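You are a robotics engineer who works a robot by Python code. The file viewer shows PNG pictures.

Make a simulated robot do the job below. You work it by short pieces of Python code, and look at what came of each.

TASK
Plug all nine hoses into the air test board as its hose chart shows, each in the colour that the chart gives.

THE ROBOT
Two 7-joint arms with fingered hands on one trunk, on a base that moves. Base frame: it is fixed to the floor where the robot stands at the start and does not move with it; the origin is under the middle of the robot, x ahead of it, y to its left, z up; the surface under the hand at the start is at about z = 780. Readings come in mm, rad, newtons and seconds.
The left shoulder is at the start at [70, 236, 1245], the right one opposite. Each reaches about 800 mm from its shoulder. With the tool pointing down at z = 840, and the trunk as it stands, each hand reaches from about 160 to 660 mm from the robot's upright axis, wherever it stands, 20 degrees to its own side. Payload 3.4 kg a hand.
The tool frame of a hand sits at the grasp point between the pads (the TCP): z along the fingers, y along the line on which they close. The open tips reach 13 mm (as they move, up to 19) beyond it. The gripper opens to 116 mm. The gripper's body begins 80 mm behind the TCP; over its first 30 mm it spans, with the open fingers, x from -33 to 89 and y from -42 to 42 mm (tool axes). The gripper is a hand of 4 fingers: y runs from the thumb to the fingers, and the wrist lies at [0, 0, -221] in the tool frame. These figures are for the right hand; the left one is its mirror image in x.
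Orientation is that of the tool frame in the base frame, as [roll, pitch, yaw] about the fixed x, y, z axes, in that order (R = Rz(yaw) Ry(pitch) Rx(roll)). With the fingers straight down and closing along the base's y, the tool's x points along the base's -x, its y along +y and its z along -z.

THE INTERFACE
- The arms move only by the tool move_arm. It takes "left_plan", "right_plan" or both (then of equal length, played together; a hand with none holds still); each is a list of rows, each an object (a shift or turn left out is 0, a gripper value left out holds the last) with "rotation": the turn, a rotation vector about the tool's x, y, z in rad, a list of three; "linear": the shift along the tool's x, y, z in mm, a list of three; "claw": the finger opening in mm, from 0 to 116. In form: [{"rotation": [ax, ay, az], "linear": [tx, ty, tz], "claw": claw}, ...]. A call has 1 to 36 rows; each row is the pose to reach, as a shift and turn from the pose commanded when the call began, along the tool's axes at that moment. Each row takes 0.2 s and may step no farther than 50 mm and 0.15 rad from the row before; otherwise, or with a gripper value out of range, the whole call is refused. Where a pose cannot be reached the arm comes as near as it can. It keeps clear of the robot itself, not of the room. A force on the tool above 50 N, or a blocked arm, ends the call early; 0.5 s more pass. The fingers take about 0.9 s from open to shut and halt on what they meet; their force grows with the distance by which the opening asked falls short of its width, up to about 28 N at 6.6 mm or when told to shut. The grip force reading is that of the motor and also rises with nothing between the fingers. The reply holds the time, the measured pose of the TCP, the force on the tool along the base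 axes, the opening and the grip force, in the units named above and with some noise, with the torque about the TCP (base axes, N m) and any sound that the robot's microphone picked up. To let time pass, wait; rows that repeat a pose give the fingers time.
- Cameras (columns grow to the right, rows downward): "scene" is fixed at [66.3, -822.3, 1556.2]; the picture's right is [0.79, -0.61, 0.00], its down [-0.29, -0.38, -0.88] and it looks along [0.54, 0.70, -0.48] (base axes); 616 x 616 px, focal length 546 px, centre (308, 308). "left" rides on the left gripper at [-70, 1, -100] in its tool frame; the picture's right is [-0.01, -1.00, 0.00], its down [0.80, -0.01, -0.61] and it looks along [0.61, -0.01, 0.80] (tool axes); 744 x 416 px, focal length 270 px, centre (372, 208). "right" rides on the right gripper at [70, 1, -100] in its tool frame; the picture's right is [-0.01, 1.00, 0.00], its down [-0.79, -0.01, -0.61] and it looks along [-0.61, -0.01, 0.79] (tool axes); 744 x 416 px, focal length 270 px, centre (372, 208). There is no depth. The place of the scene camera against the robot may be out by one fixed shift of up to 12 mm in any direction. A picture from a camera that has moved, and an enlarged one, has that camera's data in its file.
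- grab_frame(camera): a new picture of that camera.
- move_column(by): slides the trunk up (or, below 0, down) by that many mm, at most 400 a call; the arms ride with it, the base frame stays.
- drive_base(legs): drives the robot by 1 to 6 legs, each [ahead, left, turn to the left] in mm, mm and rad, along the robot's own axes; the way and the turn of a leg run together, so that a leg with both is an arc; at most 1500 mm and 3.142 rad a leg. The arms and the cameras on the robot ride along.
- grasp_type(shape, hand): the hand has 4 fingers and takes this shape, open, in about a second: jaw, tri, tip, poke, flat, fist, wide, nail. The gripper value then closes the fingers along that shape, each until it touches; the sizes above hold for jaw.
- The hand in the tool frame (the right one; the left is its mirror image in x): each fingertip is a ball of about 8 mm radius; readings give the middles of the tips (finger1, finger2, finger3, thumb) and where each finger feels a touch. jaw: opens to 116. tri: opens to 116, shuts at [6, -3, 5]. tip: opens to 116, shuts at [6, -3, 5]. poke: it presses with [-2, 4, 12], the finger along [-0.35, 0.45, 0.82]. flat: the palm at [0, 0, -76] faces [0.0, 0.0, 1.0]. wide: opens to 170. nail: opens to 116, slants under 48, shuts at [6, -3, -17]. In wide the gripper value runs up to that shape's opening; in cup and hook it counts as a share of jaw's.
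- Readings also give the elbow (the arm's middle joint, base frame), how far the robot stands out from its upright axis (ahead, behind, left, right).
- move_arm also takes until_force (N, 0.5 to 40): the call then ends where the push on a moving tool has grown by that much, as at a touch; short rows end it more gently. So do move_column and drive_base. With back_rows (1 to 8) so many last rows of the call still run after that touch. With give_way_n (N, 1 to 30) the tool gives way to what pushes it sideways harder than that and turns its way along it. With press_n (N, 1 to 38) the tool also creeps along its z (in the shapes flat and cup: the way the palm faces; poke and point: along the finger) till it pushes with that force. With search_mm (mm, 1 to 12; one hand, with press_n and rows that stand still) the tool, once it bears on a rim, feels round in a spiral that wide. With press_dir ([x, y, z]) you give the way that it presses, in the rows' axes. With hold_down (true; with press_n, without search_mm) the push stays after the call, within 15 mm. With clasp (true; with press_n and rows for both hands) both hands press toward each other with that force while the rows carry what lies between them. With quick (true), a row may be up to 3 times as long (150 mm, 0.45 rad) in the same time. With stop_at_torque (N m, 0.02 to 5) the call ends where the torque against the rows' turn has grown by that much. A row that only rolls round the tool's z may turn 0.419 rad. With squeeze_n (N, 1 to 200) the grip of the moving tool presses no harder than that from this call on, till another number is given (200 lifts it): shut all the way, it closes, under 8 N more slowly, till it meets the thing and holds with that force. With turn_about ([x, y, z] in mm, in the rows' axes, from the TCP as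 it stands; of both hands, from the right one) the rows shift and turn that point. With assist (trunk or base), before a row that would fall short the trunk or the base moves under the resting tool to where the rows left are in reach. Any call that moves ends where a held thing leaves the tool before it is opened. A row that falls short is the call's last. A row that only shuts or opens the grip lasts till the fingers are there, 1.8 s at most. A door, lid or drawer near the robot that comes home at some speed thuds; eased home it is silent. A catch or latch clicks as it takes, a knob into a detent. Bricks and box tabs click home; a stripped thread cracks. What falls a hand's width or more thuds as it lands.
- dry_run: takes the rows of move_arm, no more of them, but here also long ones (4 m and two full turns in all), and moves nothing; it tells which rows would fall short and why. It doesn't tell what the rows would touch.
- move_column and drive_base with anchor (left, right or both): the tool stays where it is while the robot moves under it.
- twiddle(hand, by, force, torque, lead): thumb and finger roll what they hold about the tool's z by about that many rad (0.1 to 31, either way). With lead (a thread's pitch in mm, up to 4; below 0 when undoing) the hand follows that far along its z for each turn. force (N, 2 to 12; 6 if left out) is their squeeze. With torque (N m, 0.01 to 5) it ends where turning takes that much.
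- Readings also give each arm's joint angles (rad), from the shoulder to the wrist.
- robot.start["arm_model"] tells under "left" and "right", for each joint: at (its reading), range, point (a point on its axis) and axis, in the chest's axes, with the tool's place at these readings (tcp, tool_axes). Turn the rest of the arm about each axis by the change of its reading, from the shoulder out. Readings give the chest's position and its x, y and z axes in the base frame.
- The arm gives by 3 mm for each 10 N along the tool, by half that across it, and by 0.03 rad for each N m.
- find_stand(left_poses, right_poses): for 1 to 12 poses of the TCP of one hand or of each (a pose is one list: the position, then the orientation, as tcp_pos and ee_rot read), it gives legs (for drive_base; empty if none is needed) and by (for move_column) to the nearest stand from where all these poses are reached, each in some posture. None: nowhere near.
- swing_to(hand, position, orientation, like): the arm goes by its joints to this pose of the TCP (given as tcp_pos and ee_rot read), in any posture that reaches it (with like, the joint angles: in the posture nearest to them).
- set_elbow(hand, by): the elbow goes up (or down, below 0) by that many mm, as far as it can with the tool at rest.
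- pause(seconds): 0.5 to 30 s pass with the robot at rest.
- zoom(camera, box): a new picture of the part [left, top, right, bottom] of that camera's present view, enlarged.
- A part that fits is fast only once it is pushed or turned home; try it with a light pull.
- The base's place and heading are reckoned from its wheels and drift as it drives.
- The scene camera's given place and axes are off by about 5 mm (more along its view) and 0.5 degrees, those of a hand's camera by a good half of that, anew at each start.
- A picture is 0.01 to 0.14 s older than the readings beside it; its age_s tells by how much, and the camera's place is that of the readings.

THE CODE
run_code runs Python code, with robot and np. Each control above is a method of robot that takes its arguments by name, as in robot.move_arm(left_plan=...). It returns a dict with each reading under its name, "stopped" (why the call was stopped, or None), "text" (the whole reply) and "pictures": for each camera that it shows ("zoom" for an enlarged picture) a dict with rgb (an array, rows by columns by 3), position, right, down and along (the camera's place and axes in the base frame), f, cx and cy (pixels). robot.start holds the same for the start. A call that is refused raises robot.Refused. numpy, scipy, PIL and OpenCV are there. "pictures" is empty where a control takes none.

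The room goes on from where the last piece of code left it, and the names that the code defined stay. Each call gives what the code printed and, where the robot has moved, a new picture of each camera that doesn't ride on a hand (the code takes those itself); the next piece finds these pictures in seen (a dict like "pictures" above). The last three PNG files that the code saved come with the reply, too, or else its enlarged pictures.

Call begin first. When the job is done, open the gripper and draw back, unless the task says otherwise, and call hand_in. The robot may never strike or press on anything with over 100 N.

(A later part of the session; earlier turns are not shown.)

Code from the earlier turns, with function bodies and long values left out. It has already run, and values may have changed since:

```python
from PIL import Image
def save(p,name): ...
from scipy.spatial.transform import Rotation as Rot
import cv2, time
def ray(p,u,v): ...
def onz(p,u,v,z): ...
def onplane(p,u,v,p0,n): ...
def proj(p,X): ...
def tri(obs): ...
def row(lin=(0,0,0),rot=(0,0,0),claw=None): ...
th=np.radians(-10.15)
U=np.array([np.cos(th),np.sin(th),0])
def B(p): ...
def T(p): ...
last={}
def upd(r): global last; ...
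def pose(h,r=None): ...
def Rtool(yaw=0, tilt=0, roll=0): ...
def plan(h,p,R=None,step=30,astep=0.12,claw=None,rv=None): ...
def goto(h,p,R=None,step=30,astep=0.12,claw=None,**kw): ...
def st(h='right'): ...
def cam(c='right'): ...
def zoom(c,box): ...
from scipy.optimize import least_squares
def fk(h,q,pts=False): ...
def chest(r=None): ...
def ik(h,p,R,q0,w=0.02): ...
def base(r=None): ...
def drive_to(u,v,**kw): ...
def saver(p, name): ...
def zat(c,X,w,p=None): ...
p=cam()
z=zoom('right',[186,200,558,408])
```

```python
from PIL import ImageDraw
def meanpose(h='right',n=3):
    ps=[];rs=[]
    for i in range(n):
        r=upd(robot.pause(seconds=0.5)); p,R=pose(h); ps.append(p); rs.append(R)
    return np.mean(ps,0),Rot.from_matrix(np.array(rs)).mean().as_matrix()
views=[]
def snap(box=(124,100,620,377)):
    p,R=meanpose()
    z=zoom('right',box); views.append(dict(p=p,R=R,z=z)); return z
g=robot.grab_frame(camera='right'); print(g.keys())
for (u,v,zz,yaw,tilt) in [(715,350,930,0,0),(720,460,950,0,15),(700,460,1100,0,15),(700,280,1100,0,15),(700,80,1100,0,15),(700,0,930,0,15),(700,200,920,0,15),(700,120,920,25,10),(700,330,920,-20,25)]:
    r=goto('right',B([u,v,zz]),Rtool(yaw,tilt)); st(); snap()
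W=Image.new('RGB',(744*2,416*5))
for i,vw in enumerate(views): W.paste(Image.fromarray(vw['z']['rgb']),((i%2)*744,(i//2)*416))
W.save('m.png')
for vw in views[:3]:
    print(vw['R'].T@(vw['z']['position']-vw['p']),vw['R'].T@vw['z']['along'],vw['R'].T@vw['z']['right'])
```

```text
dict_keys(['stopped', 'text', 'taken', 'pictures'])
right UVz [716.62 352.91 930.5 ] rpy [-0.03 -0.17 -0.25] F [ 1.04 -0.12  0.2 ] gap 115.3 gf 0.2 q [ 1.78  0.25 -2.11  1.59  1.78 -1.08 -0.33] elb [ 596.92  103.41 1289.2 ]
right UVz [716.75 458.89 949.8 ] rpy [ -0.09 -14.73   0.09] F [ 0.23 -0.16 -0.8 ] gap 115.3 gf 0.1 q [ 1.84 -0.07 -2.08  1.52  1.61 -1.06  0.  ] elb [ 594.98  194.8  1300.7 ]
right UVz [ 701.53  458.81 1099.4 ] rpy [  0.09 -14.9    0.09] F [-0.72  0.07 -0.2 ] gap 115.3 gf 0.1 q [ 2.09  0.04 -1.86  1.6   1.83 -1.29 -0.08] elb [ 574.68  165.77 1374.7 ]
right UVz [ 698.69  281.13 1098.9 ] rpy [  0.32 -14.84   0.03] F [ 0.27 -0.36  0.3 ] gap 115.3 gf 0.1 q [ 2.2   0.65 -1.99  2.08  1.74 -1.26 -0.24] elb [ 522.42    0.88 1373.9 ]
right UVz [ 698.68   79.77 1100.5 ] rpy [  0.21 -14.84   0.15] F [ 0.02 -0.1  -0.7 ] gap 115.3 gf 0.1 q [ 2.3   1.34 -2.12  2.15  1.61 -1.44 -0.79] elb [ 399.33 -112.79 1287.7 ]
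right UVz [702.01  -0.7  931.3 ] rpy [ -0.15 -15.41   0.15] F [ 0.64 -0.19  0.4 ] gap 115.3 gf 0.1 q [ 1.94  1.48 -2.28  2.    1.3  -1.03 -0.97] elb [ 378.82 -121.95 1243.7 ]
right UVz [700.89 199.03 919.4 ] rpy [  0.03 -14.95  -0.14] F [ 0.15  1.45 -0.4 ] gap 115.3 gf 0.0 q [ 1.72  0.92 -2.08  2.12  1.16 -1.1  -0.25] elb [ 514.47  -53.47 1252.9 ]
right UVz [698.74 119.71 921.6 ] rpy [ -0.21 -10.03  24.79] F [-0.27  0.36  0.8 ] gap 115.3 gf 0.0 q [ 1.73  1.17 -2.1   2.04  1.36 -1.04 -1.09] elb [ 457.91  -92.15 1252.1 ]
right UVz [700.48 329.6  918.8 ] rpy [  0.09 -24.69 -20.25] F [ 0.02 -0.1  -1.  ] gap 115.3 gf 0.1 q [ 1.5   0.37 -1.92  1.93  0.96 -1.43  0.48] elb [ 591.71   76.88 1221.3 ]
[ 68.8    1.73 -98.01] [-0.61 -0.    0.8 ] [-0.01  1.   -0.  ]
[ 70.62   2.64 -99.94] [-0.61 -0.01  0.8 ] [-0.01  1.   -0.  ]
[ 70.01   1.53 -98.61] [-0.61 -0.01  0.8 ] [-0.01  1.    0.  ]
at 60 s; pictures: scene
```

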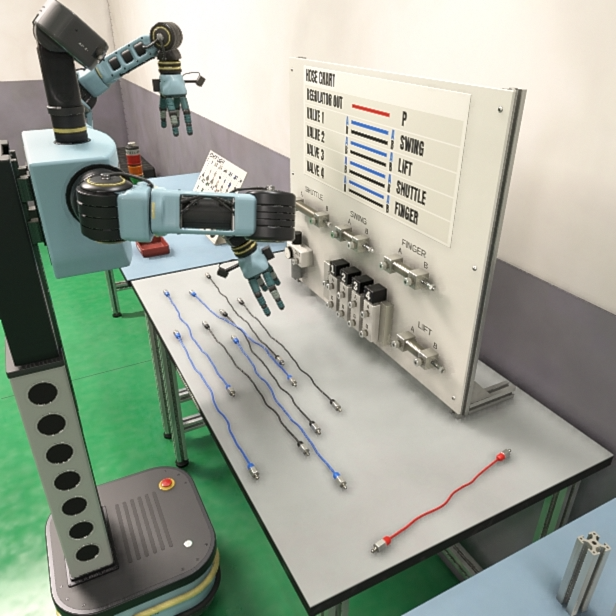

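View /workdir/runs/start0/m.png

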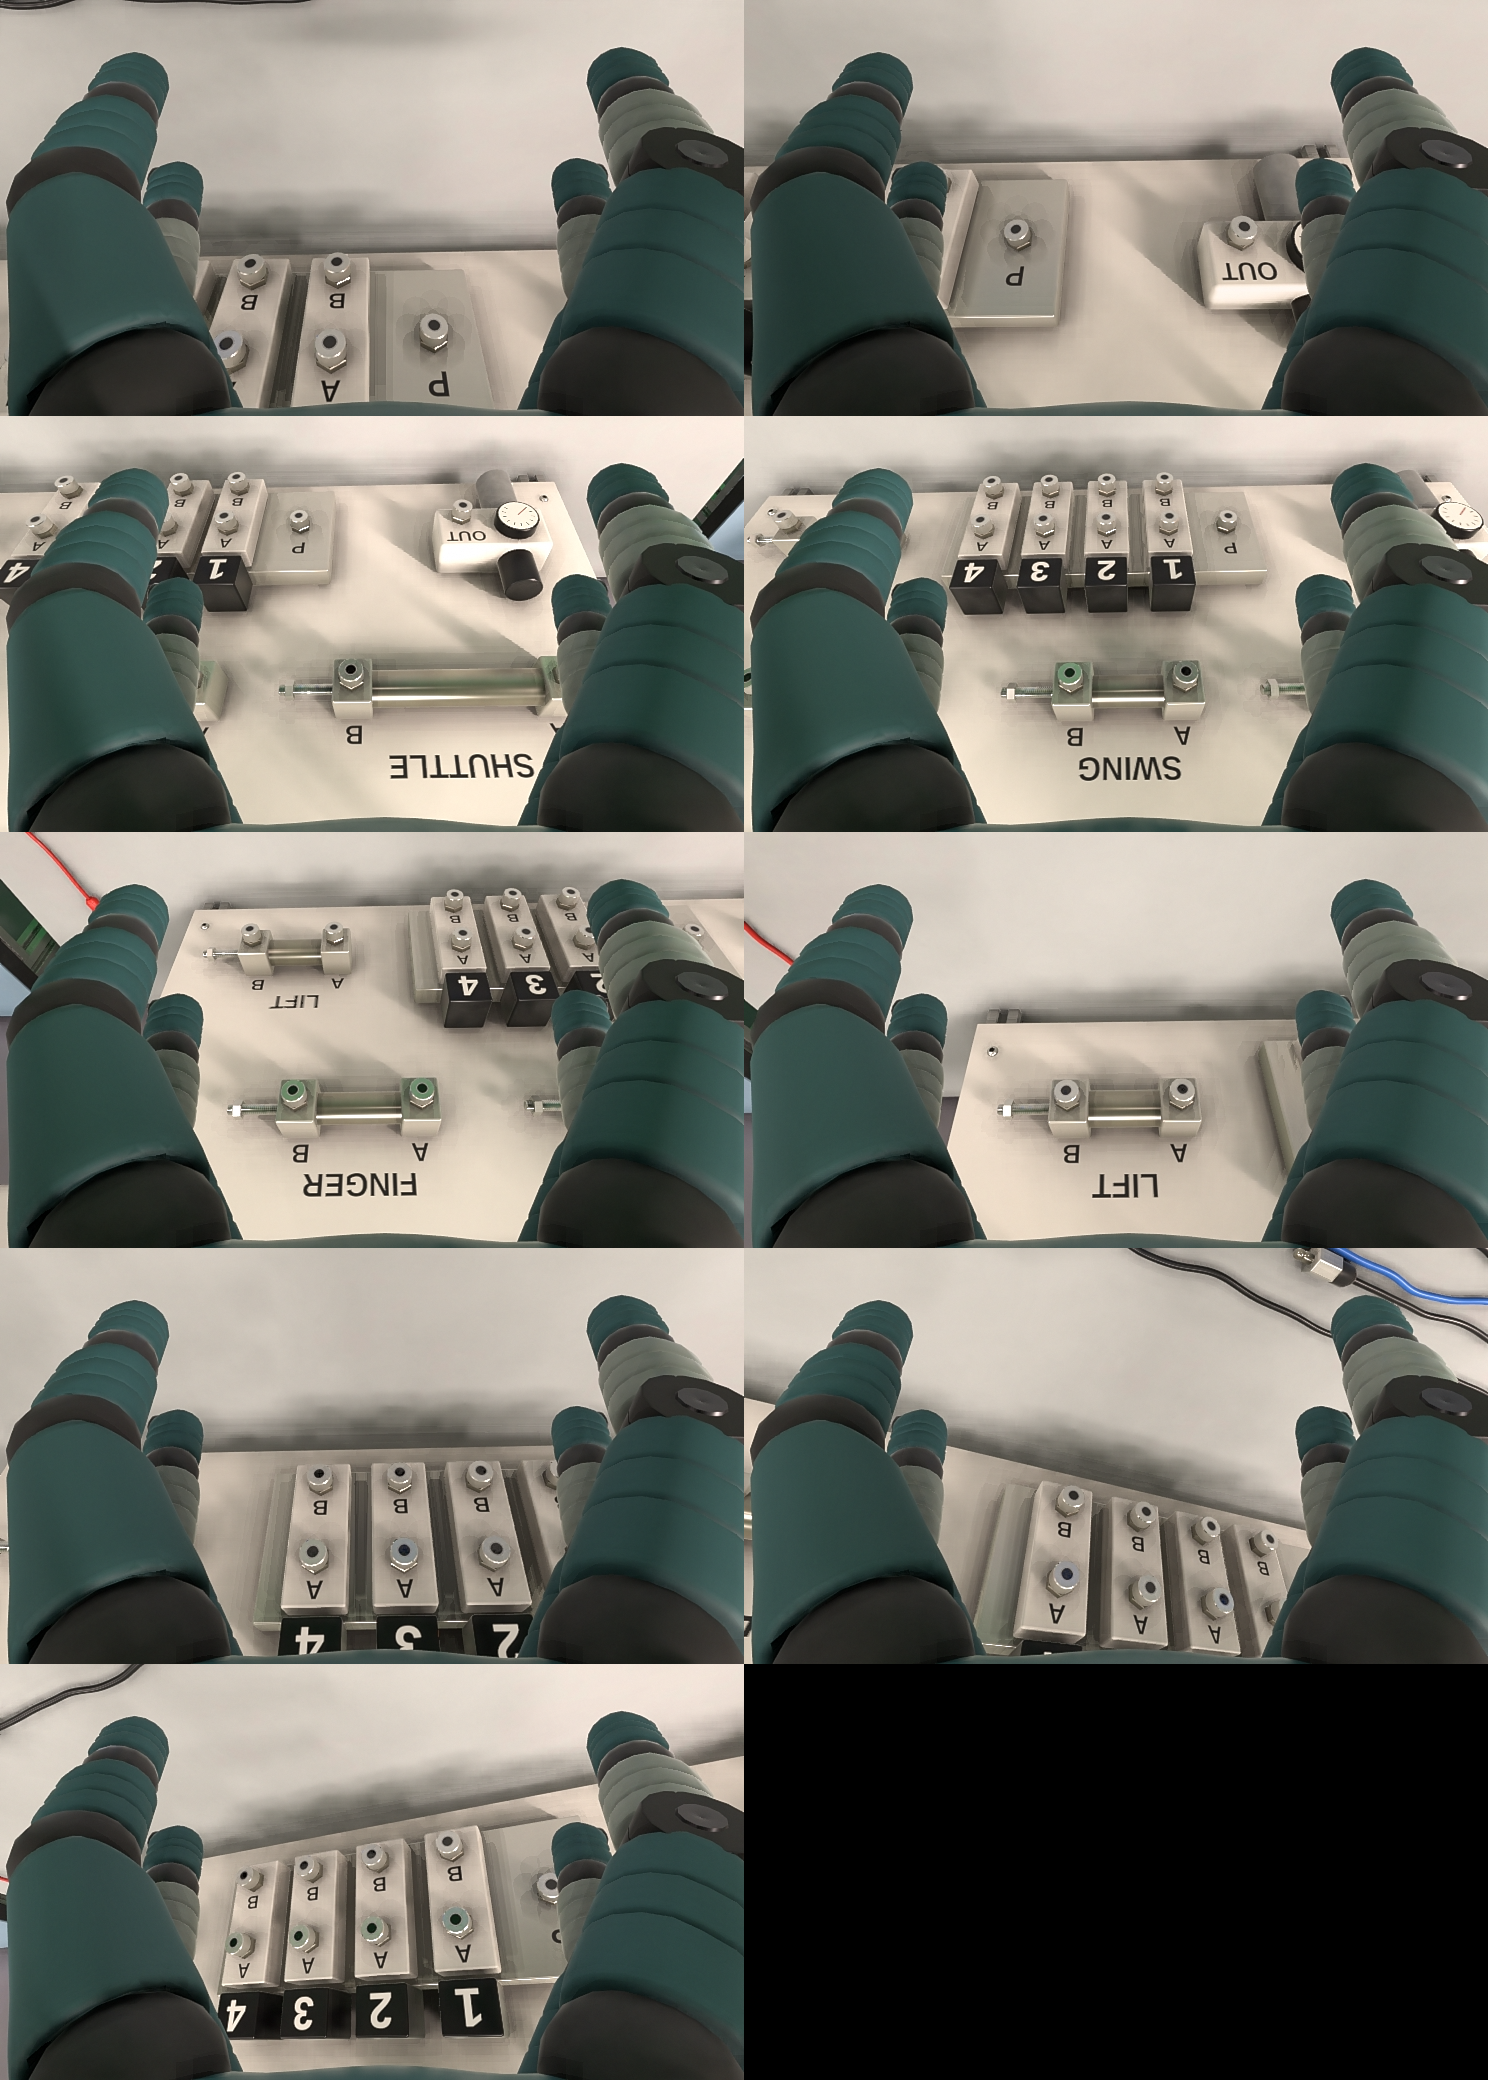

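```python
from scipy import ndimage as ndi
def blob(rgb,u,v,rad):
    g=np.asarray(rgb).astype(float).mean(2); R=int(rad*2.2+3)
    u0,v0=int(round(u)),int(round(v)); y0,x0=max(v0-R,0),max(u0-R,0)
    s=g[y0:v0+R+1,x0:u0+R+1]; s4=cv2.resize(s,None,fx=4,fy=4,interpolation=cv2.INTER_CUBIC)
    yy,xx=np.mgrid[:s4.shape[0],:s4.shape[1]]; X=(xx+.5)/4+x0; Y=(yy+.5)/4+y0
    d=np.hypot(X-u,Y-v); sm=ndi.gaussian_filter(s4,rad*1.2)
    i=np.argmin(np.where(d<rad*0.9,sm,1e9)); lo=sm.flat[i]
    d=np.hypot(X-X.flat[i],Y-Y.flat[i]); hi=np.median(s4[(d>1.25*rad)&(d<1.8*rad)])
    lab,n=ndi.label(s4<(lo+hi)/2); m=ndi.binary_fill_holes(lab==lab.flat[i])
    return X[m].mean(),Y[m].mean(),np.sqrt(m.sum()/16/np.pi)
O={0:{'2B':(251,263),'1B':(337,261),'1A':(331,342),'2A':(228,343),'P':(434,325)},
1:{'P':(1016,229),'OUT':(1241,226)},
2:{'4B':(65,483),'2B':(179,481),'1B':(237,480),'1A':(223,518),'4A':(35,522),'P':(299,517),'OUT':(463,506),'ShB':(351,669)},
3:{'4B':(992,484),'3B':(1049,483),'2B':(1107,482),'1B':(1165,481),'4A':(982,521),'3A':(1044,520),'2A':(1107,519),'1A':(1170,518),'P':(1227,518),'SwB':(1069,673),'SwA':(1186,671)},
4:{'LB':(249,929),'LA':(333,927),'4B':(455,895),'3B':(513,894),'2B':(571,892),'4A':(463,933),'3A':(526,932),'FB':(292,1090),'FA':(422,1088)},
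5:{'LB':(1066,1090),'LA':(1182,1088)},
6:{'4B':(319,1474),'3B':(400,1472),'2B':(481,1471),'4A':(312,1552),'3A':(404,1551),'2A':(496,1549)},
7:{'4B':(1073,1495),'3B':(1145,1511),'2B':(1211,1526),'1B':(1269,1540),'4A':(1067,1574),'3A':(1150,1588),'2A':(1223,1599)},
8:{'4B':(243,1875),'3B':(302,1865),'2B':(370,1854),'1B':(447,1841),'4A':(233,1943),'3A':(298,1936),'2A':(371,1928),'1A':(455,1919)}}
OB=[]
for i,d in O.items():
    for k,(u,v) in d.items():
        u-=744*(i%2); v-=416*(i//2)
        a,b,rr=blob(views[i]['z']['rgb'],u+.5,v+.5,3.5 if (i in(2,3,4) and k[0] not in 'SF') else 5)
        if np.hypot(a-u,b-v)>2.5: print('odd',i,k,a-u,b-v,rr)
        OB.append((i,k,a,b))
# more views of the upper ports
for (u,v,zz,yaw,tilt) in [(720,540,1090,0,10),(730,470,1120,0,0),(730,350,1120,0,0),(730,190,1120,0,0),(730,60,1120,0,0)]:
    r=goto('right',B([u,v,zz]),Rtool(yaw,tilt)); st(); snap((124,139,620,416))
W=Image.new('RGB',(744*2,416*3))
for i,vw in enumerate(views[9:]): W.paste(Image.fromarray(vw['z']['rgb']),((i%2)*744,(i//2)*416))
W.save('m2.png')
```

```text
odd 1 OUT 3.362584650112865 0.5341422121896073 5.141946608157373
odd 2 4B -1.5141352549889149 -2.6128048780487774 2.995389777108415
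odd 2 2B -0.5363636363636317 -2.9920454545454547 2.9586351363515986
odd 2 1B -0.7497334754797578 -3.3222281449893387 3.0545799283636965
odd 2 1A 0.8704545454545496 -2.4064049586776832 3.4693072177777204
odd 2 4A 0.22089614740368546 -2.639656616415408 3.4462933172080246
odd 3 4B -0.5747742663656936 -3.161681715575625 2.9687042583783425
odd 3 3B -0.07142857142855519 -3.385281385281388 3.0316988576632995
odd 3 2B -0.3792194092827117 -3.571202531645568 3.0708191705463217
odd 3 1B -0.41917879417877657 -3.8853950103950083 3.0934108930758306
odd 3 P 1.331389452332644 -2.3557302231237287 3.1317604263477836
right UVz [ 718.03  541.41 1090.  ] rpy [ -0.15 -10.08   0.32] F [-0.91 -1.18 -0.8 ] gap 115.3 gf 0.0 q [ 1.72 -0.28 -1.52  1.05  1.52 -1.61 -0.24] elb [ 581.26  253.3  1282.4 ]
right UVz [ 730.04  470.31 1120.1 ] rpy [-0.03 -0.06 -0.14] F [0.2  0.04 1.1 ] gap 115.3 gf 0.1 q [ 1.71 -0.08 -1.42  1.12  1.63 -1.76 -0.35] elb [ 596.32  200.93 1282.  ]
right UVz [ 730.13  349.54 1119.4 ] rpy [-0.03 -0.06 -0.14] F [0.24 0.35 0.1 ] gap 115.3 gf 0.0 q [ 1.68  0.35 -1.41  1.54  1.66 -1.77 -0.36] elb [ 590.41   80.2  1277.2 ]
right UVz [ 732.63  189.17 1118.7 ] rpy [ 0.09  0.06 -0.14] F [ 0.5  0.6 -0.5] gap 115.3 gf 0.0 q [ 1.66  0.82 -1.37  1.75  1.68 -1.81 -0.62] elb [ 537.67  -33.78 1263.4 ]
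right UVz [ 728.59   62.47 1118.9 ] rpy [-0.03 -0.   -0.2 ] F [-0.42  0.64  0.  ] gap 115.3 gf 0.1 q [ 1.67  1.11 -1.38  1.73  1.66 -1.84 -0.94] elb [ 471.36  -87.3  1258.9 ]
at 78 s; pictures: scene, m2.png
```

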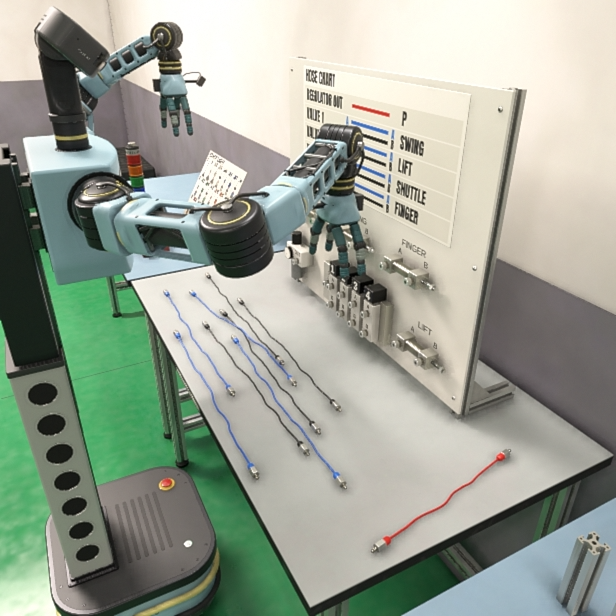

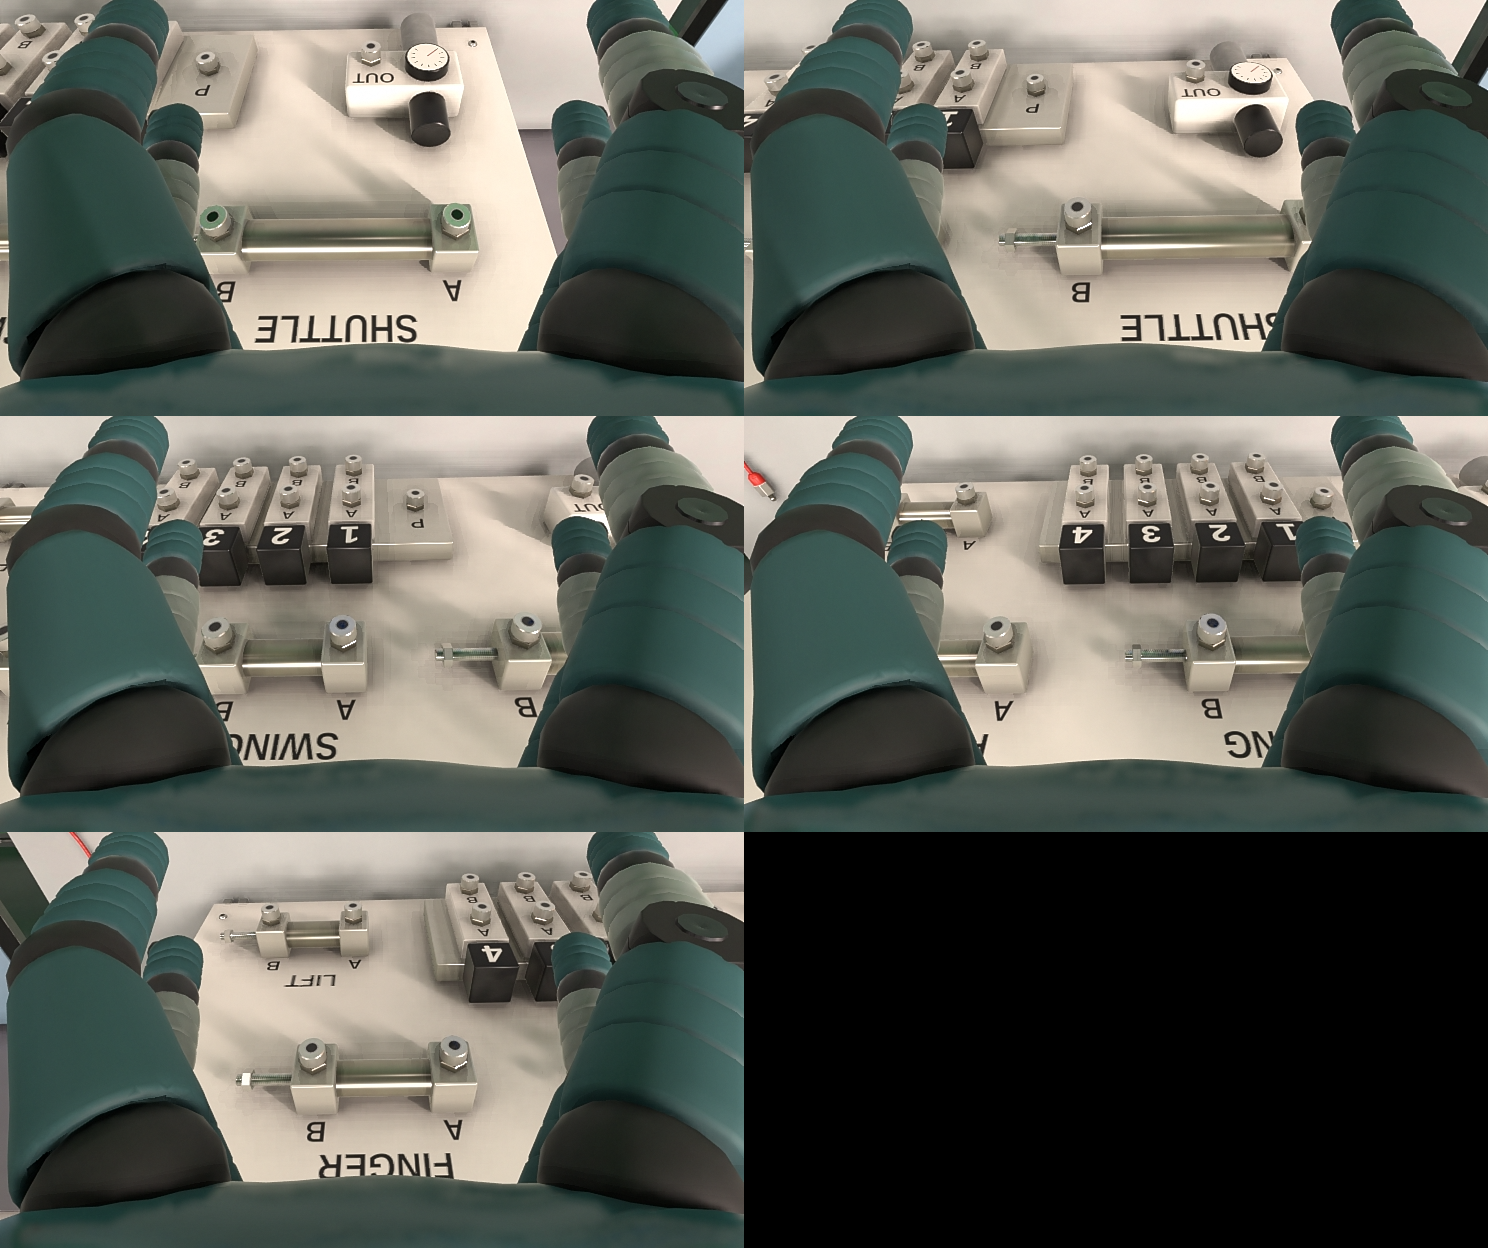

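View /workdir/runs/start0/m2.png

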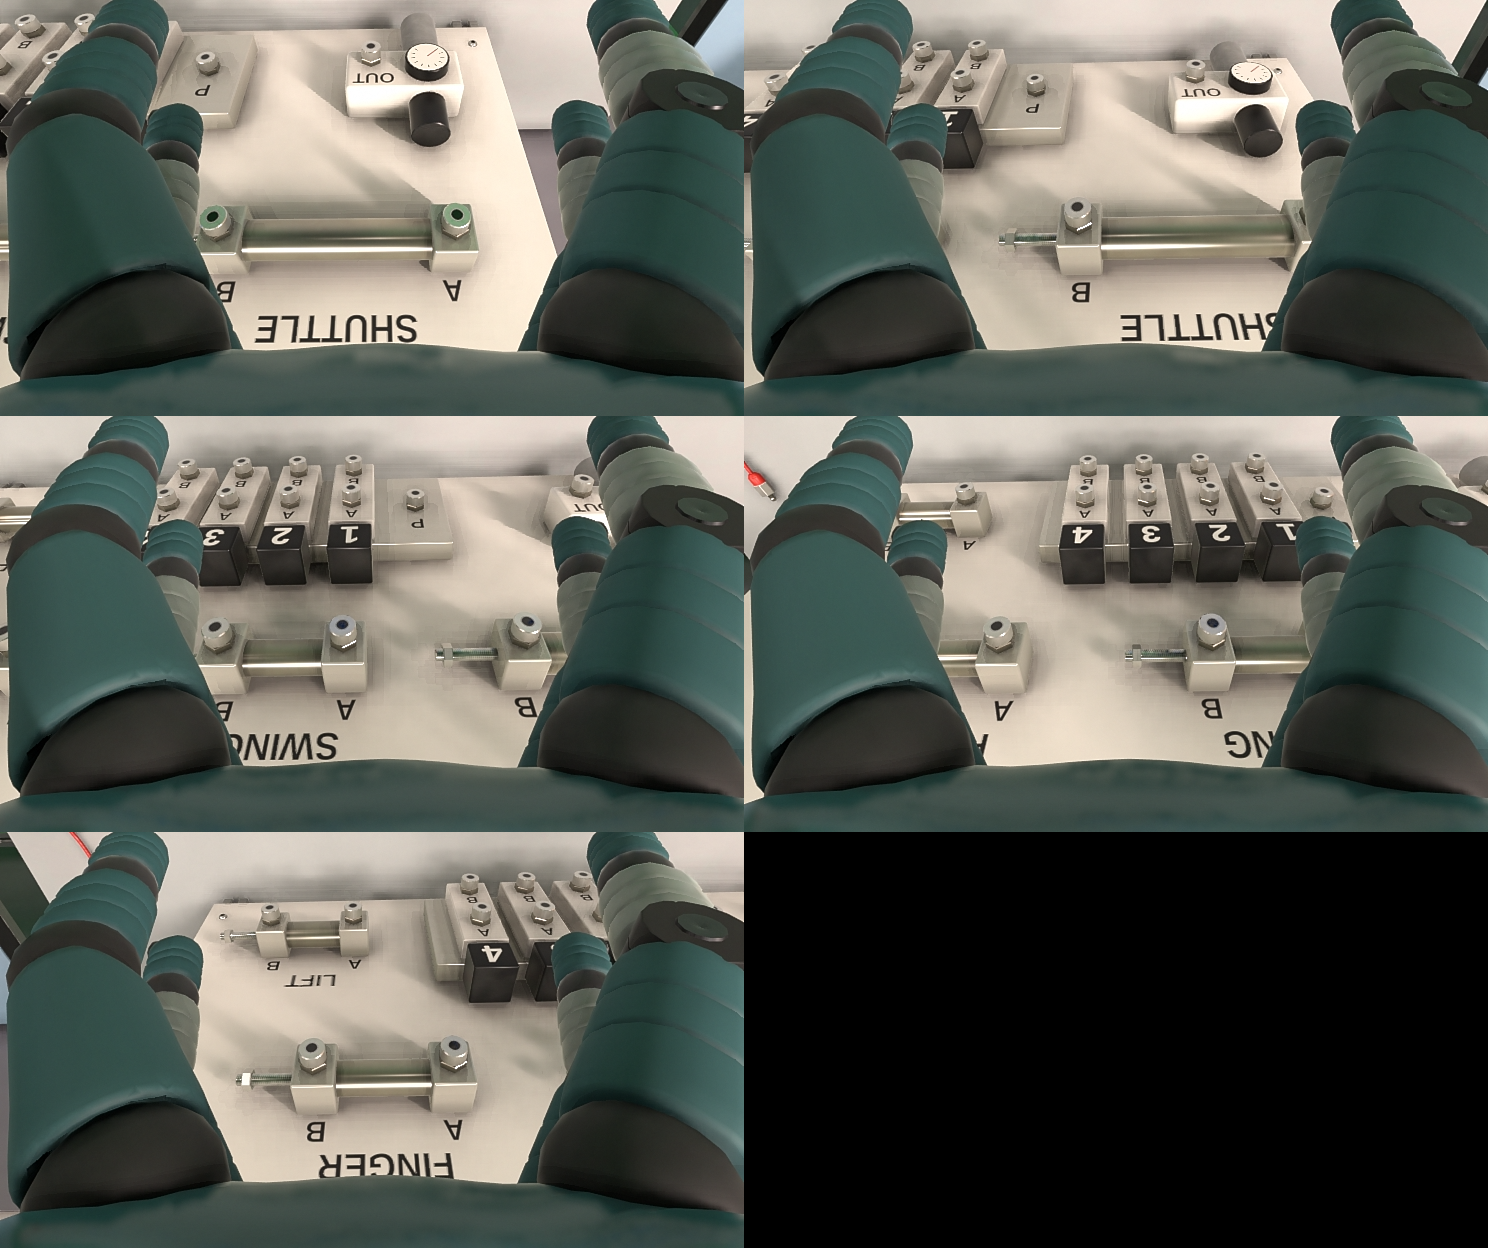

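```python
O2={9:{'ShB':(212,216),'ShA':(457,214),'OUT':(371,46),'P':(206,57)},
10:{'ShB':(1077,207),'OUT':(1195,63),'P':(1036,77),'1A':(963,73),'1B':(981,44)},
11:{'SwB':(215,627),'SwA':(343,625),'ShB':(527,621),'P':(416,492),'1A':(351,488),'2A':(289,490),'1B':(354,458),'2B':(298,459)},
12:{'FA':(995,626),'SwB':(1212,623),'LA':(964,487),'4A':(1085,488),'3A':(1148,488),'2A':(1212,487),'4B':(1088,459),'3B':(1144,459)},
13:{'FB':(312,1047),'FA':(454,1045),'LB':(268,908),'LA':(353,906),'4A':(481,907),'3A':(543,906),'4B':(470,877),'3B':(527,876)}}
for i,d in O2.items():
    for k,(u,v) in d.items():
        u-=744*((i-9)%2); v-=416*((i-9)//2)
        a,b,rr=blob(views[i]['z']['rgb'],u+.5,v+.5,3.2 if k[0] not in 'SF' else 5)
        if np.hypot(a-u,b-v)>2.5: print('odd',i,k,a-u,b-v,rr)
        OB.append((i,k,a,b))
names=sorted(set(o[1] for o in OB))
Rc0=Rot.from_matrix(np.array([vw['R'].T@np.stack([vw['z']['right'],vw['z']['down'],vw['z']['along']],1) for vw in views])).mean().as_matrix()
tc0=np.mean([vw['R'].T@(vw['z']['position']-vw['p']) for vw in views],0); print(tc0,Rc0)
X0={}
for k in names:
    ob=[(views[i]['z'],a,b) for i,kk,a,b in OB if kk==k]
    X0[k]=tri(ob)[0] if len(ob)>1 else onplane(*ob[0],B([860,0,0]),U)
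nv=len(views)
def unpack(x):
    return x[:3],x[3:6],x[6:6+6*nv].reshape(nv,6),x[6+6*nv:].reshape(-1,3)
def res(x):
    dt,dr,dv,X=unpack(x); Rc=Rc0@Rot.from_rotvec(dr).as_matrix(); out=[]
    Rs=[vw['R']@Rot.from_rotvec(dv[i,3:]).as_matrix() for i,vw in enumerate(views)]
    for i,k,a,b in OB:
        vw=views[i]; z=vw['z']; c=Rc.T@(Rs[i].T@(X[names.index(k)]-vw['p']-dv[i,:3])-tc0-dt)
        out+=[(z['cx']+z['f']*c[0]/c[2]-a)/0.3,(z['cy']+z['f']*c[1]/c[2]-b)/0.3]
    iA,iB=names.index('ShA'),names.index('ShB')
    return np.r_[out,dt/3,dr/0.006,(dv[:,:3]/0.6).ravel(),(dv[:,3:]/0.0015).ravel(),(X[iA,2]-X[iB,2])/0.2]
x0=np.r_[np.zeros(6+6*nv),np.array([X0[k] for k in names]).ravel()]
s=least_squares(res,x0,loss='soft_l1',x_scale='jac'); dt,dr,dv,X=unpack(s.x)
print('dt',dt,'dr deg',np.degrees(dr),'rms px',0.3*np.sqrt(np.mean(s.fun[:2*len(OB)]**2)))
print(np.c_[dv[:,:3],np.degrees(dv[:,3:])])
for k,x in zip(names,X): print(k,T(x))
cov=np.linalg.inv(s.jac.T@s.jac); print(np.sqrt(np.diag(cov))[:3],np.degrees(np.sqrt(np.diag(cov))[3:6]))
```

```text
odd 10 1A -3.1061827956989134 -0.5330645161290306 3.041526108258224
odd 10 1B -4.409126984126971 -0.8678571428571402 2.5033429417967046
odd 13 3A 2.339668094218382 -0.9820663811563151 3.048060006461387
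[ 69.24   2.25 -98.85] [[-0.01 -0.8  -0.61]
 [ 1.   -0.01 -0.01]
 [-0.   -0.61  0.8 ]]
dt [-1.44 -2.55  1.36] dr deg [ 0.21 -0.07  0.08] rms px 0.04263712438621324
[[-0.27  0.16 -0.92 -0.02  0.03 -0.01]
 [-0.33  0.09 -0.18  0.    0.01 -0.  ]
 [-0.33  0.04 -0.12 -0.    0.03 -0.  ]
 [ 0.11 -0.05  0.7  -0.01 -0.03 -0.02]
 [ 0.11 -0.22 -0.42 -0.02  0.01 -0.  ]
 [-0.1  -0.45 -0.01  0.01  0.    0.02]
 [-0.09 -0.66  0.    0.05  0.    0.  ]
 [ 0.21  0.19 -0.29  0.02  0.02  0.  ]
 [ 0.2   0.64  0.85 -0.06 -0.01  0.03]
 [ 0.81 -0.24  0.14  0.02 -0.06 -0.01]
 [-0.03 -0.82 -0.07  0.02 -0.01  0.03]
 [ 0.11  0.04  0.32  0.02 -0.    0.01]
 [-0.22  0.84 -0.35 -0.03  0.02 -0.02]
 [ 0.06  0.43  0.56 -0.02 -0.02 -0.01]]
1A [856.86 326.94 911.95]
1B [856.82 326.93 857.96]
2A [857.56 270.9  912.04]
2B [857.74 270.87 857.95]
3A [858.49 214.8  911.99]
3B [858.48 214.8  857.94]
4A [859.24 158.72 911.96]
4B [859.25 158.72 857.92]
FA [ 869.19  111.81 1055.54]
FB [ 869.97   22.1  1055.75]
LA [870.51  41.87 890.4 ]
LB [871.19 -37.94 890.75]
OUT [858.07 539.4  899.71]
P [878.1  387.32 889.94]
ShA [ 863.12  592.69 1055.24]
ShB [ 865.16  442.22 1055.24]
SwA [ 866.76  327.08 1055.13]
SwB [ 867.95  246.97 1055.07]
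[1.3  1.67 1.68] [0.13 0.1  0.08]
at 78 s; pictures: none, as the robot has not moved
```

```python
Rc=Rc0@Rot.from_rotvec(dr).as_matrix(); tc=tc0+dt
PORTB={k:x.copy() for k,x in zip(names,X)}
dvv=PORTB['1A']+PORTB['1B']-PORTB['4A']-PORTB['4B']; th=np.arctan2(-dvv[0],dvv[1]); print(np.degrees(th))
U=np.array([np.cos(th),np.sin(th),0]);V=np.array([-np.sin(th),np.cos(th),0]);Q=np.stack([U,V,np.array([0,0,1.])],1)
PORT0={k:T(x) for k,x in PORTB.items()}
for k in PORT0: print(k,PORT0[k],end='; ')
def calib(z,p,R):
    z=dict(z); M=R@Rc; z['position']=p+R@tc; z['right'],z['down'],z['along']=M[:,0],M[:,1],M[:,2]; return z
def toolcam(z): return calib(z,np.zeros(3),np.eye(3))
def look(box=None,n=3):
    p,R=meanpose(n=n)
    z=cam() if box is None else zoom('right',box)
    z=calib(z,p,R); z['tp']=p; z['tR']=R; return z
def topview(z,c,half=(60,40),s=6,zz=787,grid=10):
    # picture of the level zz: +U up, +V left
    w,h=int(2*half[0]*s),int(2*half[1]*s)
    jj,ii=np.meshgrid(np.arange(w)+.5,np.arange(h)+.5)
    P=np.stack([c[0]+half[1]-ii/s,c[1]+half[0]-jj/s,np.full(ii.shape,zz)],-1)@Q.T
    uv=proj(z,P).astype(np.float32)-0.5
    im=cv2.remap(np.asarray(z['rgb']),uv[...,0],uv[...,1],cv2.INTER_CUBIC)
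    raw=im.copy()
    if grid:
        for u in np.arange(np.ceil((c[0]-half[1])/grid)*grid,c[0]+half[1],grid):
            y=int((c[0]+half[1]-u)*s); cv2.line(im,(0,y),(8,y),(255,255,0),1); cv2.putText(im,str(int(u)),(10,y+4),0,0.38,(255,0,255),1)
        for v in np.arange(np.ceil((c[1]-half[0])/grid)*grid,c[1]+half[0],grid):
            x=int((c[1]+half[0]-v)*s); cv2.line(im,(x,0),(x,8),(255,255,0),1); cv2.putText(im,str(int(v)),(x-12,20),0,0.38,(255,0,255),1)
    return im,raw
r=goto('right',B([700,60,1000]),Rtool(-45)); 
r=goto('right',B([715,50,860]),Rtool(-90),claw=40); st()
z=look(); save(z,'r.png')
im,_=topview(z,(715,30),(90,50),4); Image.fromarray(im).save('t.png')
```

```text
-9.331433409650305
1A [861.44 314.67 911.95]; 1B [861.4  314.66 857.96]; 2A [861.35 258.62 912.04]; 2B [861.52 258.59 857.95]; 3A [861.47 202.52 911.99]; 3B [861.46 202.52 857.94]; 4A [861.42 146.43 911.96]; 4B [861.43 146.43 857.92]; FA [ 870.7    99.38 1055.54]; FB [ 870.2     9.67 1055.75]; LA [871.02  29.43 890.4 ]; LB [870.56 -50.38 890.75]; OUT [865.68 527.09 899.71]; P [883.55 374.74 889.94]; ShA [ 871.5   580.3  1055.24]; ShB [ 871.39  429.81 1055.24]; SwA [ 871.34  314.66 1055.13]; SwB [ 871.39  234.55 1055.07]; right UVz [716.52  50.95 860.8 ] rpy [  0.03   0.11 -89.94] F [-0.52  0.72  0.7 ] gap 39.6 gf 0.0 q [ 1.15  1.1  -1.54  1.69  1.34 -1.25  0.61] elb [ 462.7   -87.43 1183.2 ]
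at 84 s; pictures: scene, r.png, t.png
```

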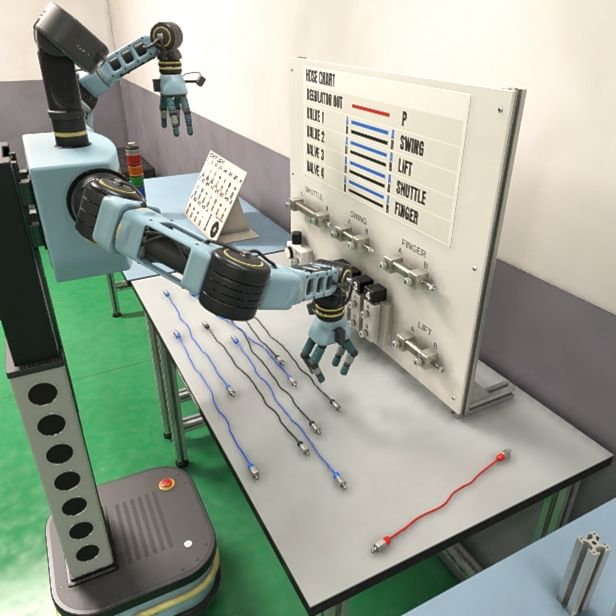

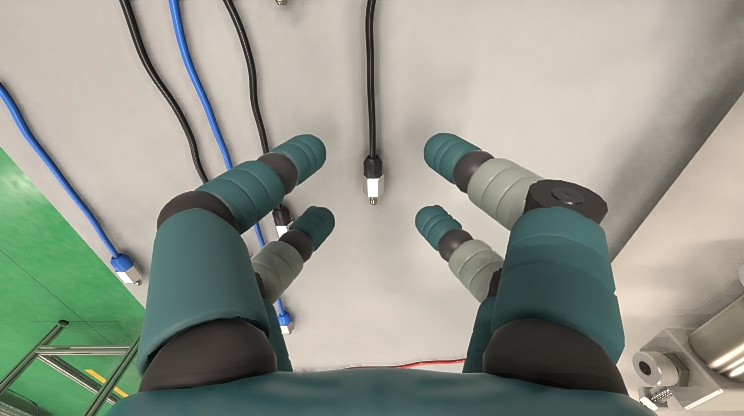

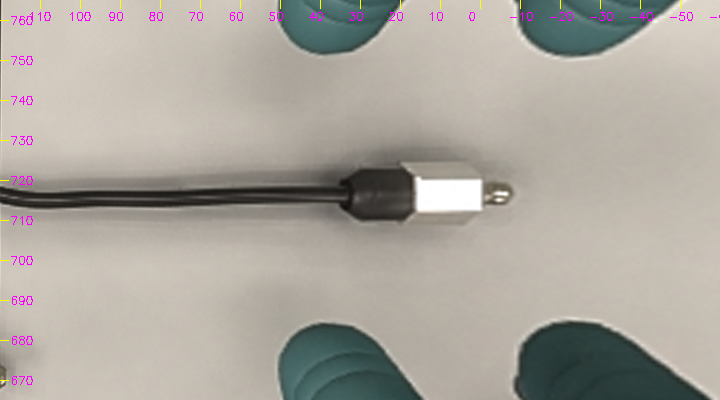

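```python
def rel(d,n=None,step=10,claw=None,rv=(0,0,0),hold=0,h='right',**kw):
    # shift by d (table axes) from the commanded pose
    p0,R0=pose(h); lin=R0.T@B(d); rv=R0.T@B(rv)
    n=n or int(max(1,np.ceil(np.linalg.norm(lin)/step),np.ceil(np.linalg.norm(rv)/0.1)))
    rows=[row(lin*(i+1)/n,rv*(i+1)/n,claw) for i in range(n)]; rows+= [rows[-1]]*hold
    r=upd(robot.move_arm(**{h+'_plan':rows},**kw))
    if r['stopped']: print('STOP:',r['stopped'])
    return r
r=goto('right',B([717,31,815]),Rtool(-90),claw=36); st()
r=rel([0,0,-35],step=2,until_force=3); st(); print(r['text'])
p,R=meanpose(); print(T(p))
z=look([248,110,496,249]); save(z,'r.png')
```

```text
right UVz [717.48  30.34 814.2 ] rpy [  0.03   0.   -89.82] F [0.2  0.64 0.3 ] gap 35.6 gf 0.0 q [ 1.12  1.07 -1.62  1.56  1.34 -1.12  0.53] elb [ 467.29  -83.94 1173.4 ]
STOP: stopped in row 13 (right hand): the force on the tool changed by as much as was asked; the commanded pose now lies on the row's line, as far along as the tool got
right UVz [716.08  30.82 793.8 ] rpy [  0.03   0.11 -89.82] F [-0.12 -1.13  2.  ] gap 36.2 gf 0.1 q [ 1.08  1.04 -1.63  1.51  1.33 -1.08  0.53] elb [ 470.36  -79.79 1165.9 ]
t: 88.2
left_tcp_pos: [725.8, 620.7, 1270.8]
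left_ee_rot: [3.141, -0.001, 2.962]
left_ft_force: [-1.1, -0.3, 0.0]
left_ft_torque: [0.0, 0.02, -0.03]
left_finger_gap: 116.0
left_gripper_force: 0.1
left_shape: jaw
left_fingertips: [[-18.3, 66.3, 5.0], [19.2, 66.2, 5.1], [19.1, -66.3, 4.6], [-18.9, -65.4, 4.9]]
left_joint angles: [2.946, 1.232, -2.309, 1.874, -1.014, 2.018, -0.962]
left_elbow: [516.9, 791.8, 1351.0]
right_tcp_pos: [711.6, -85.7, 793.8]
right_ee_rot: [3.141, -0.002, 1.411]
right_ft_force: [-0.3, -1.1, 2.0]
right_ft_torque: [0.03, 0.02, 0.03]
right_finger_gap: 36.2
right_gripper_force: 0.1
right_shape: jaw
right_fingertips: [[18.9, 26.8, 4.5], [-18.3, 24.7, 3.8], [-18.7, -25.5, 4.1], [18.4, -25.6, 4.8]]
right_touch: [-, -, -, [17.7, -27.8, 14.5]]
right_joint angles: [1.082, 1.037, -1.63, 1.513, 1.33, -1.082, 0.525]
right_elbow: [451.2, -155.0, 1165.9]
right joints allow a turn about the tool's z of: [2.443, -3.491]
trunk travel left (down, up): [-749.0, 191.0]
robot x, y, heading: [323.3, 334.8, -0.176]
stands out: [519.0, 263.0, 558.0, 520.0]
chest position: [325.0, 332.4, 1242.8]
chest axes: [[0.9841, -0.1777, -0.0019], [0.1777, 0.9841, -0.0001], [0.0019, -0.0002, 1.0]]
stopped in row 13 (right hand): the force on the tool changed by as much as was asked; the commanded pose now lies on the row's line, as far along as the tool got
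[716.06  30.92 793.8 ]
at 91 s; pictures: scene, r.png
```

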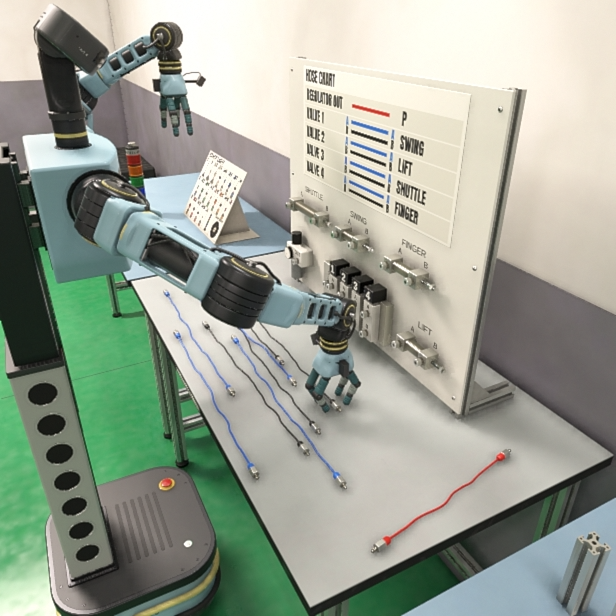

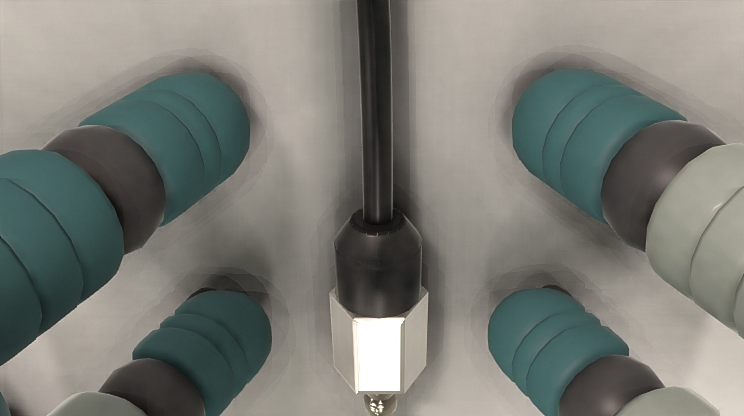

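```python
r=upd(robot.move_arm(right_plan=[row(claw=22)]))
r=upd(robot.move_arm(right_plan=[row(claw=0),row(claw=0)],squeeze_n=10)); st(); print(r['right_fingertips'],r.get('right_touch'))
z=look([248,130,496,269],n=1); save(z,'r.png')
zs=zat('scene',B([717,20,800]),103); save(zs,'s.png')
```

```text
right UVz [716.42  30.57 795.2 ] rpy [  0.15   0.11 -89.82] F [0.49 0.69 4.6 ] gap 0.1 gf 5.3 q [ 1.08  1.04 -1.63  1.52  1.33 -1.08  0.53] elb [ 471.99  -79.22 1168.2 ]
[[19.3, 8.5, 5.5], [-19.1, 11.5, 3.8], [-19.0, -11.3, 4.2], [19.6, -5.5, 6.3]] [[17.1, 8.3, 12.9], [-18.0, 8.0, 6.7], [-19.2, -6.4, 6.7], [16.2, -6.2, 13.2]]
at 97 s; pictures: scene, r.png, s.png
```

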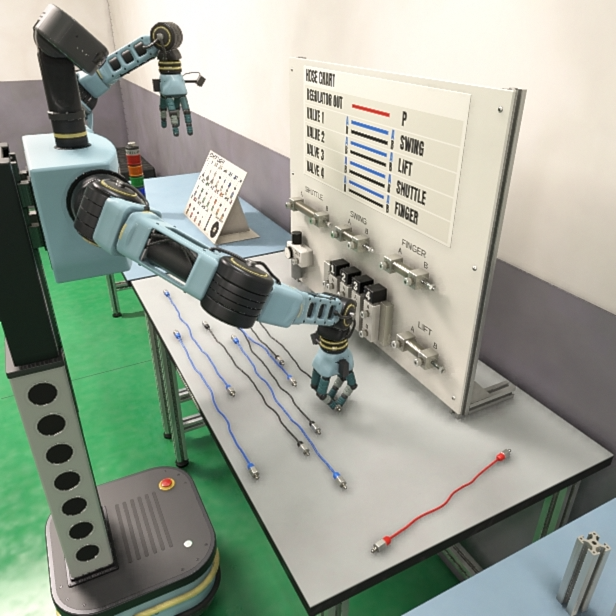

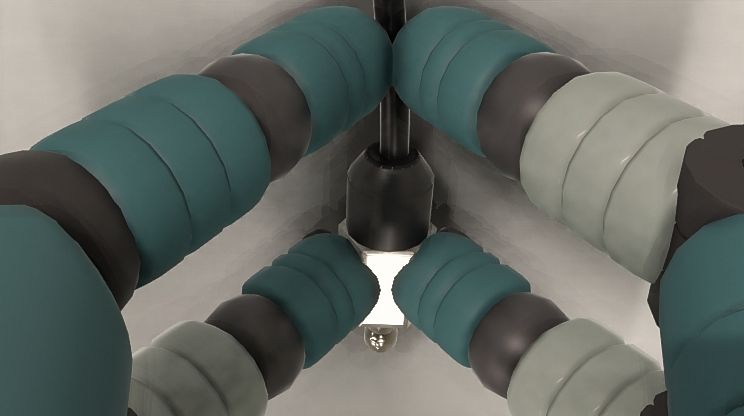

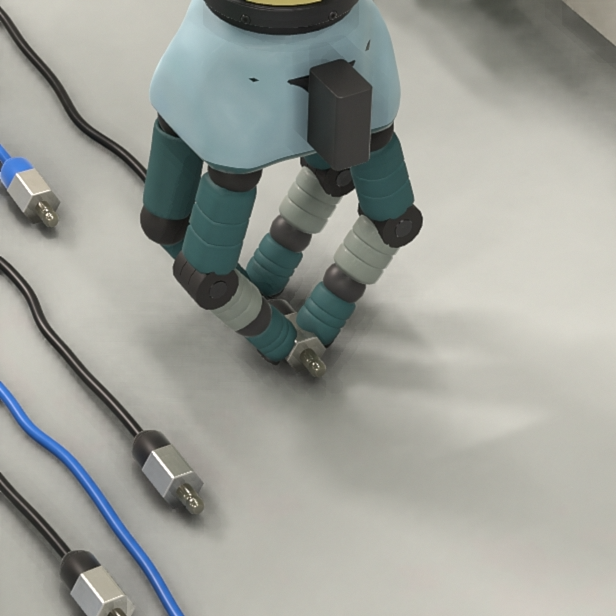

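```python
r=rel([0,0,40],step=5); st(); print(r['right_fingertips'],r.get('right_touch'))
z=look([248,130,496,269],n=1); save(z,'r.png')
zs=zat('scene',B([717,20,830]),103); save(zs,'s.png')
```

```text
right UVz [717.95  29.91 833.1 ] rpy [  0.15   0.   -89.82] F [-0.07 -0.21 -0.8 ] gap 0.1 gf 9.8 q [ 1.13  1.1  -1.59  1.61  1.34 -1.17  0.54] elb [ 461.72  -90.13 1176.8 ]
[[19.3, 8.5, 5.5], [-18.8, 8.7, 3.2], [-19.2, -6.1, 3.9], [19.6, -5.5, 6.3]] [None, [-18.2, 7.4, 8.5], [-20.9, -5.1, 8.6], None]
at 103 s; pictures: scene, r.png, s.png
```

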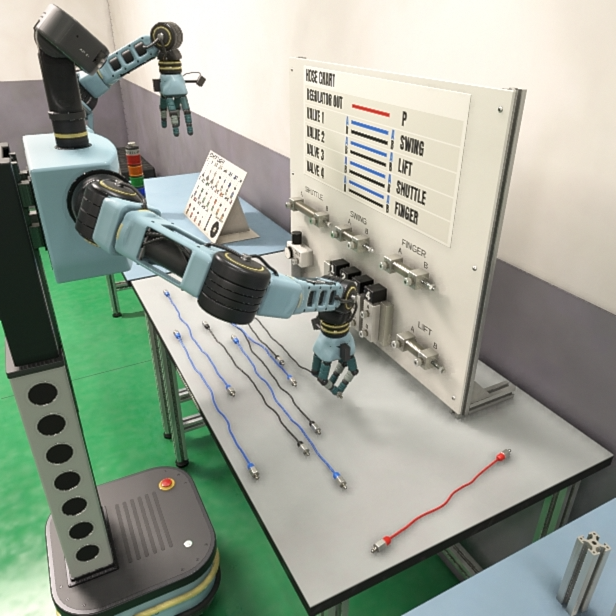

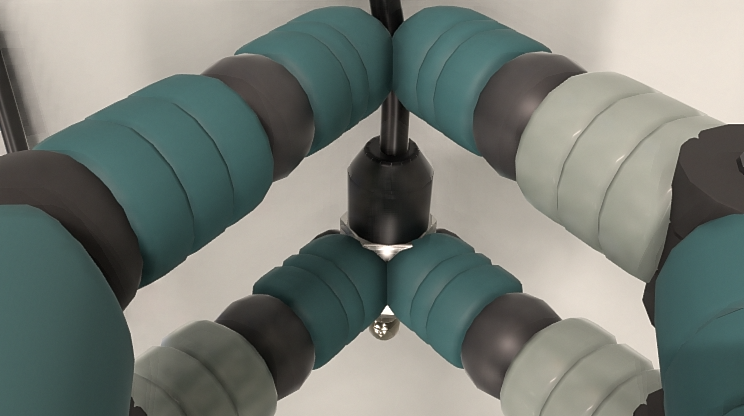

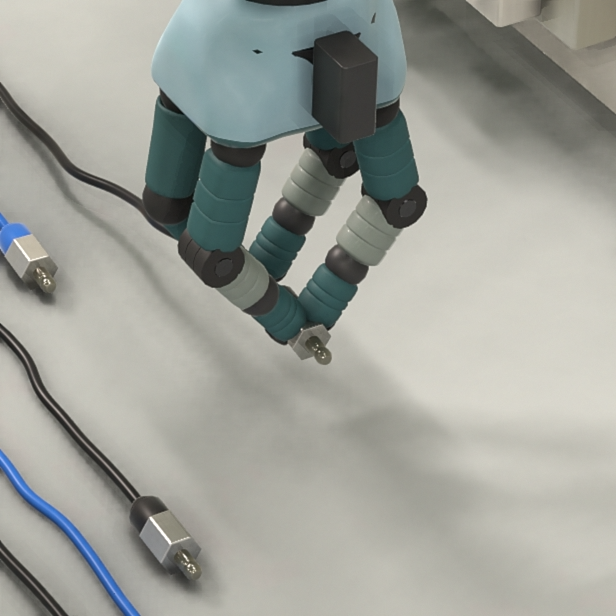

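```python
r=goto('right',B([760,170,900]),Rtool(-45),step=15,astep=0.08); st()
r=goto('right',B([795,315,870]),Rtool(0),step=15,astep=0.08); st(); print(r['right_fingertips'],r.get('right_touch'))
z=look([248,160,496,299],n=2); save(z,'r.png')
zs=zat('scene',B([840,315,860]),103); save(zs,'s.png')
```

```text
right UVz [759.27 169.45 900.4 ] rpy [ -0.15   0.23 -44.9 ] F [ 0.23 -0.16  0.1 ] gap 0.1 gf 10.4 q [ 1.29  0.77 -1.57  1.6   1.36 -1.39  0.04] elb [ 535.44  -30.58 1185.7 ]
right UVz [794.24 315.56 870.7 ] rpy [ 0.03 -0.06 -0.21] F [ 1.15 -0.22 -0.3 ] gap 0.1 gf 9.8 q [ 1.28  0.26 -1.61  1.16  1.35 -1.35 -0.65] elb [ 592.05  101.04 1164.  ]
[[19.3, 8.5, 5.5], [-18.8, 8.7, 3.2], [-19.2, -6.1, 3.9], [19.6, -5.5, 6.3]] [None, [-18.3, 6.5, 8.0], [-21.1, -4.7, 8.8], None]
at 110 s; pictures: scene, r.png, s.png
```

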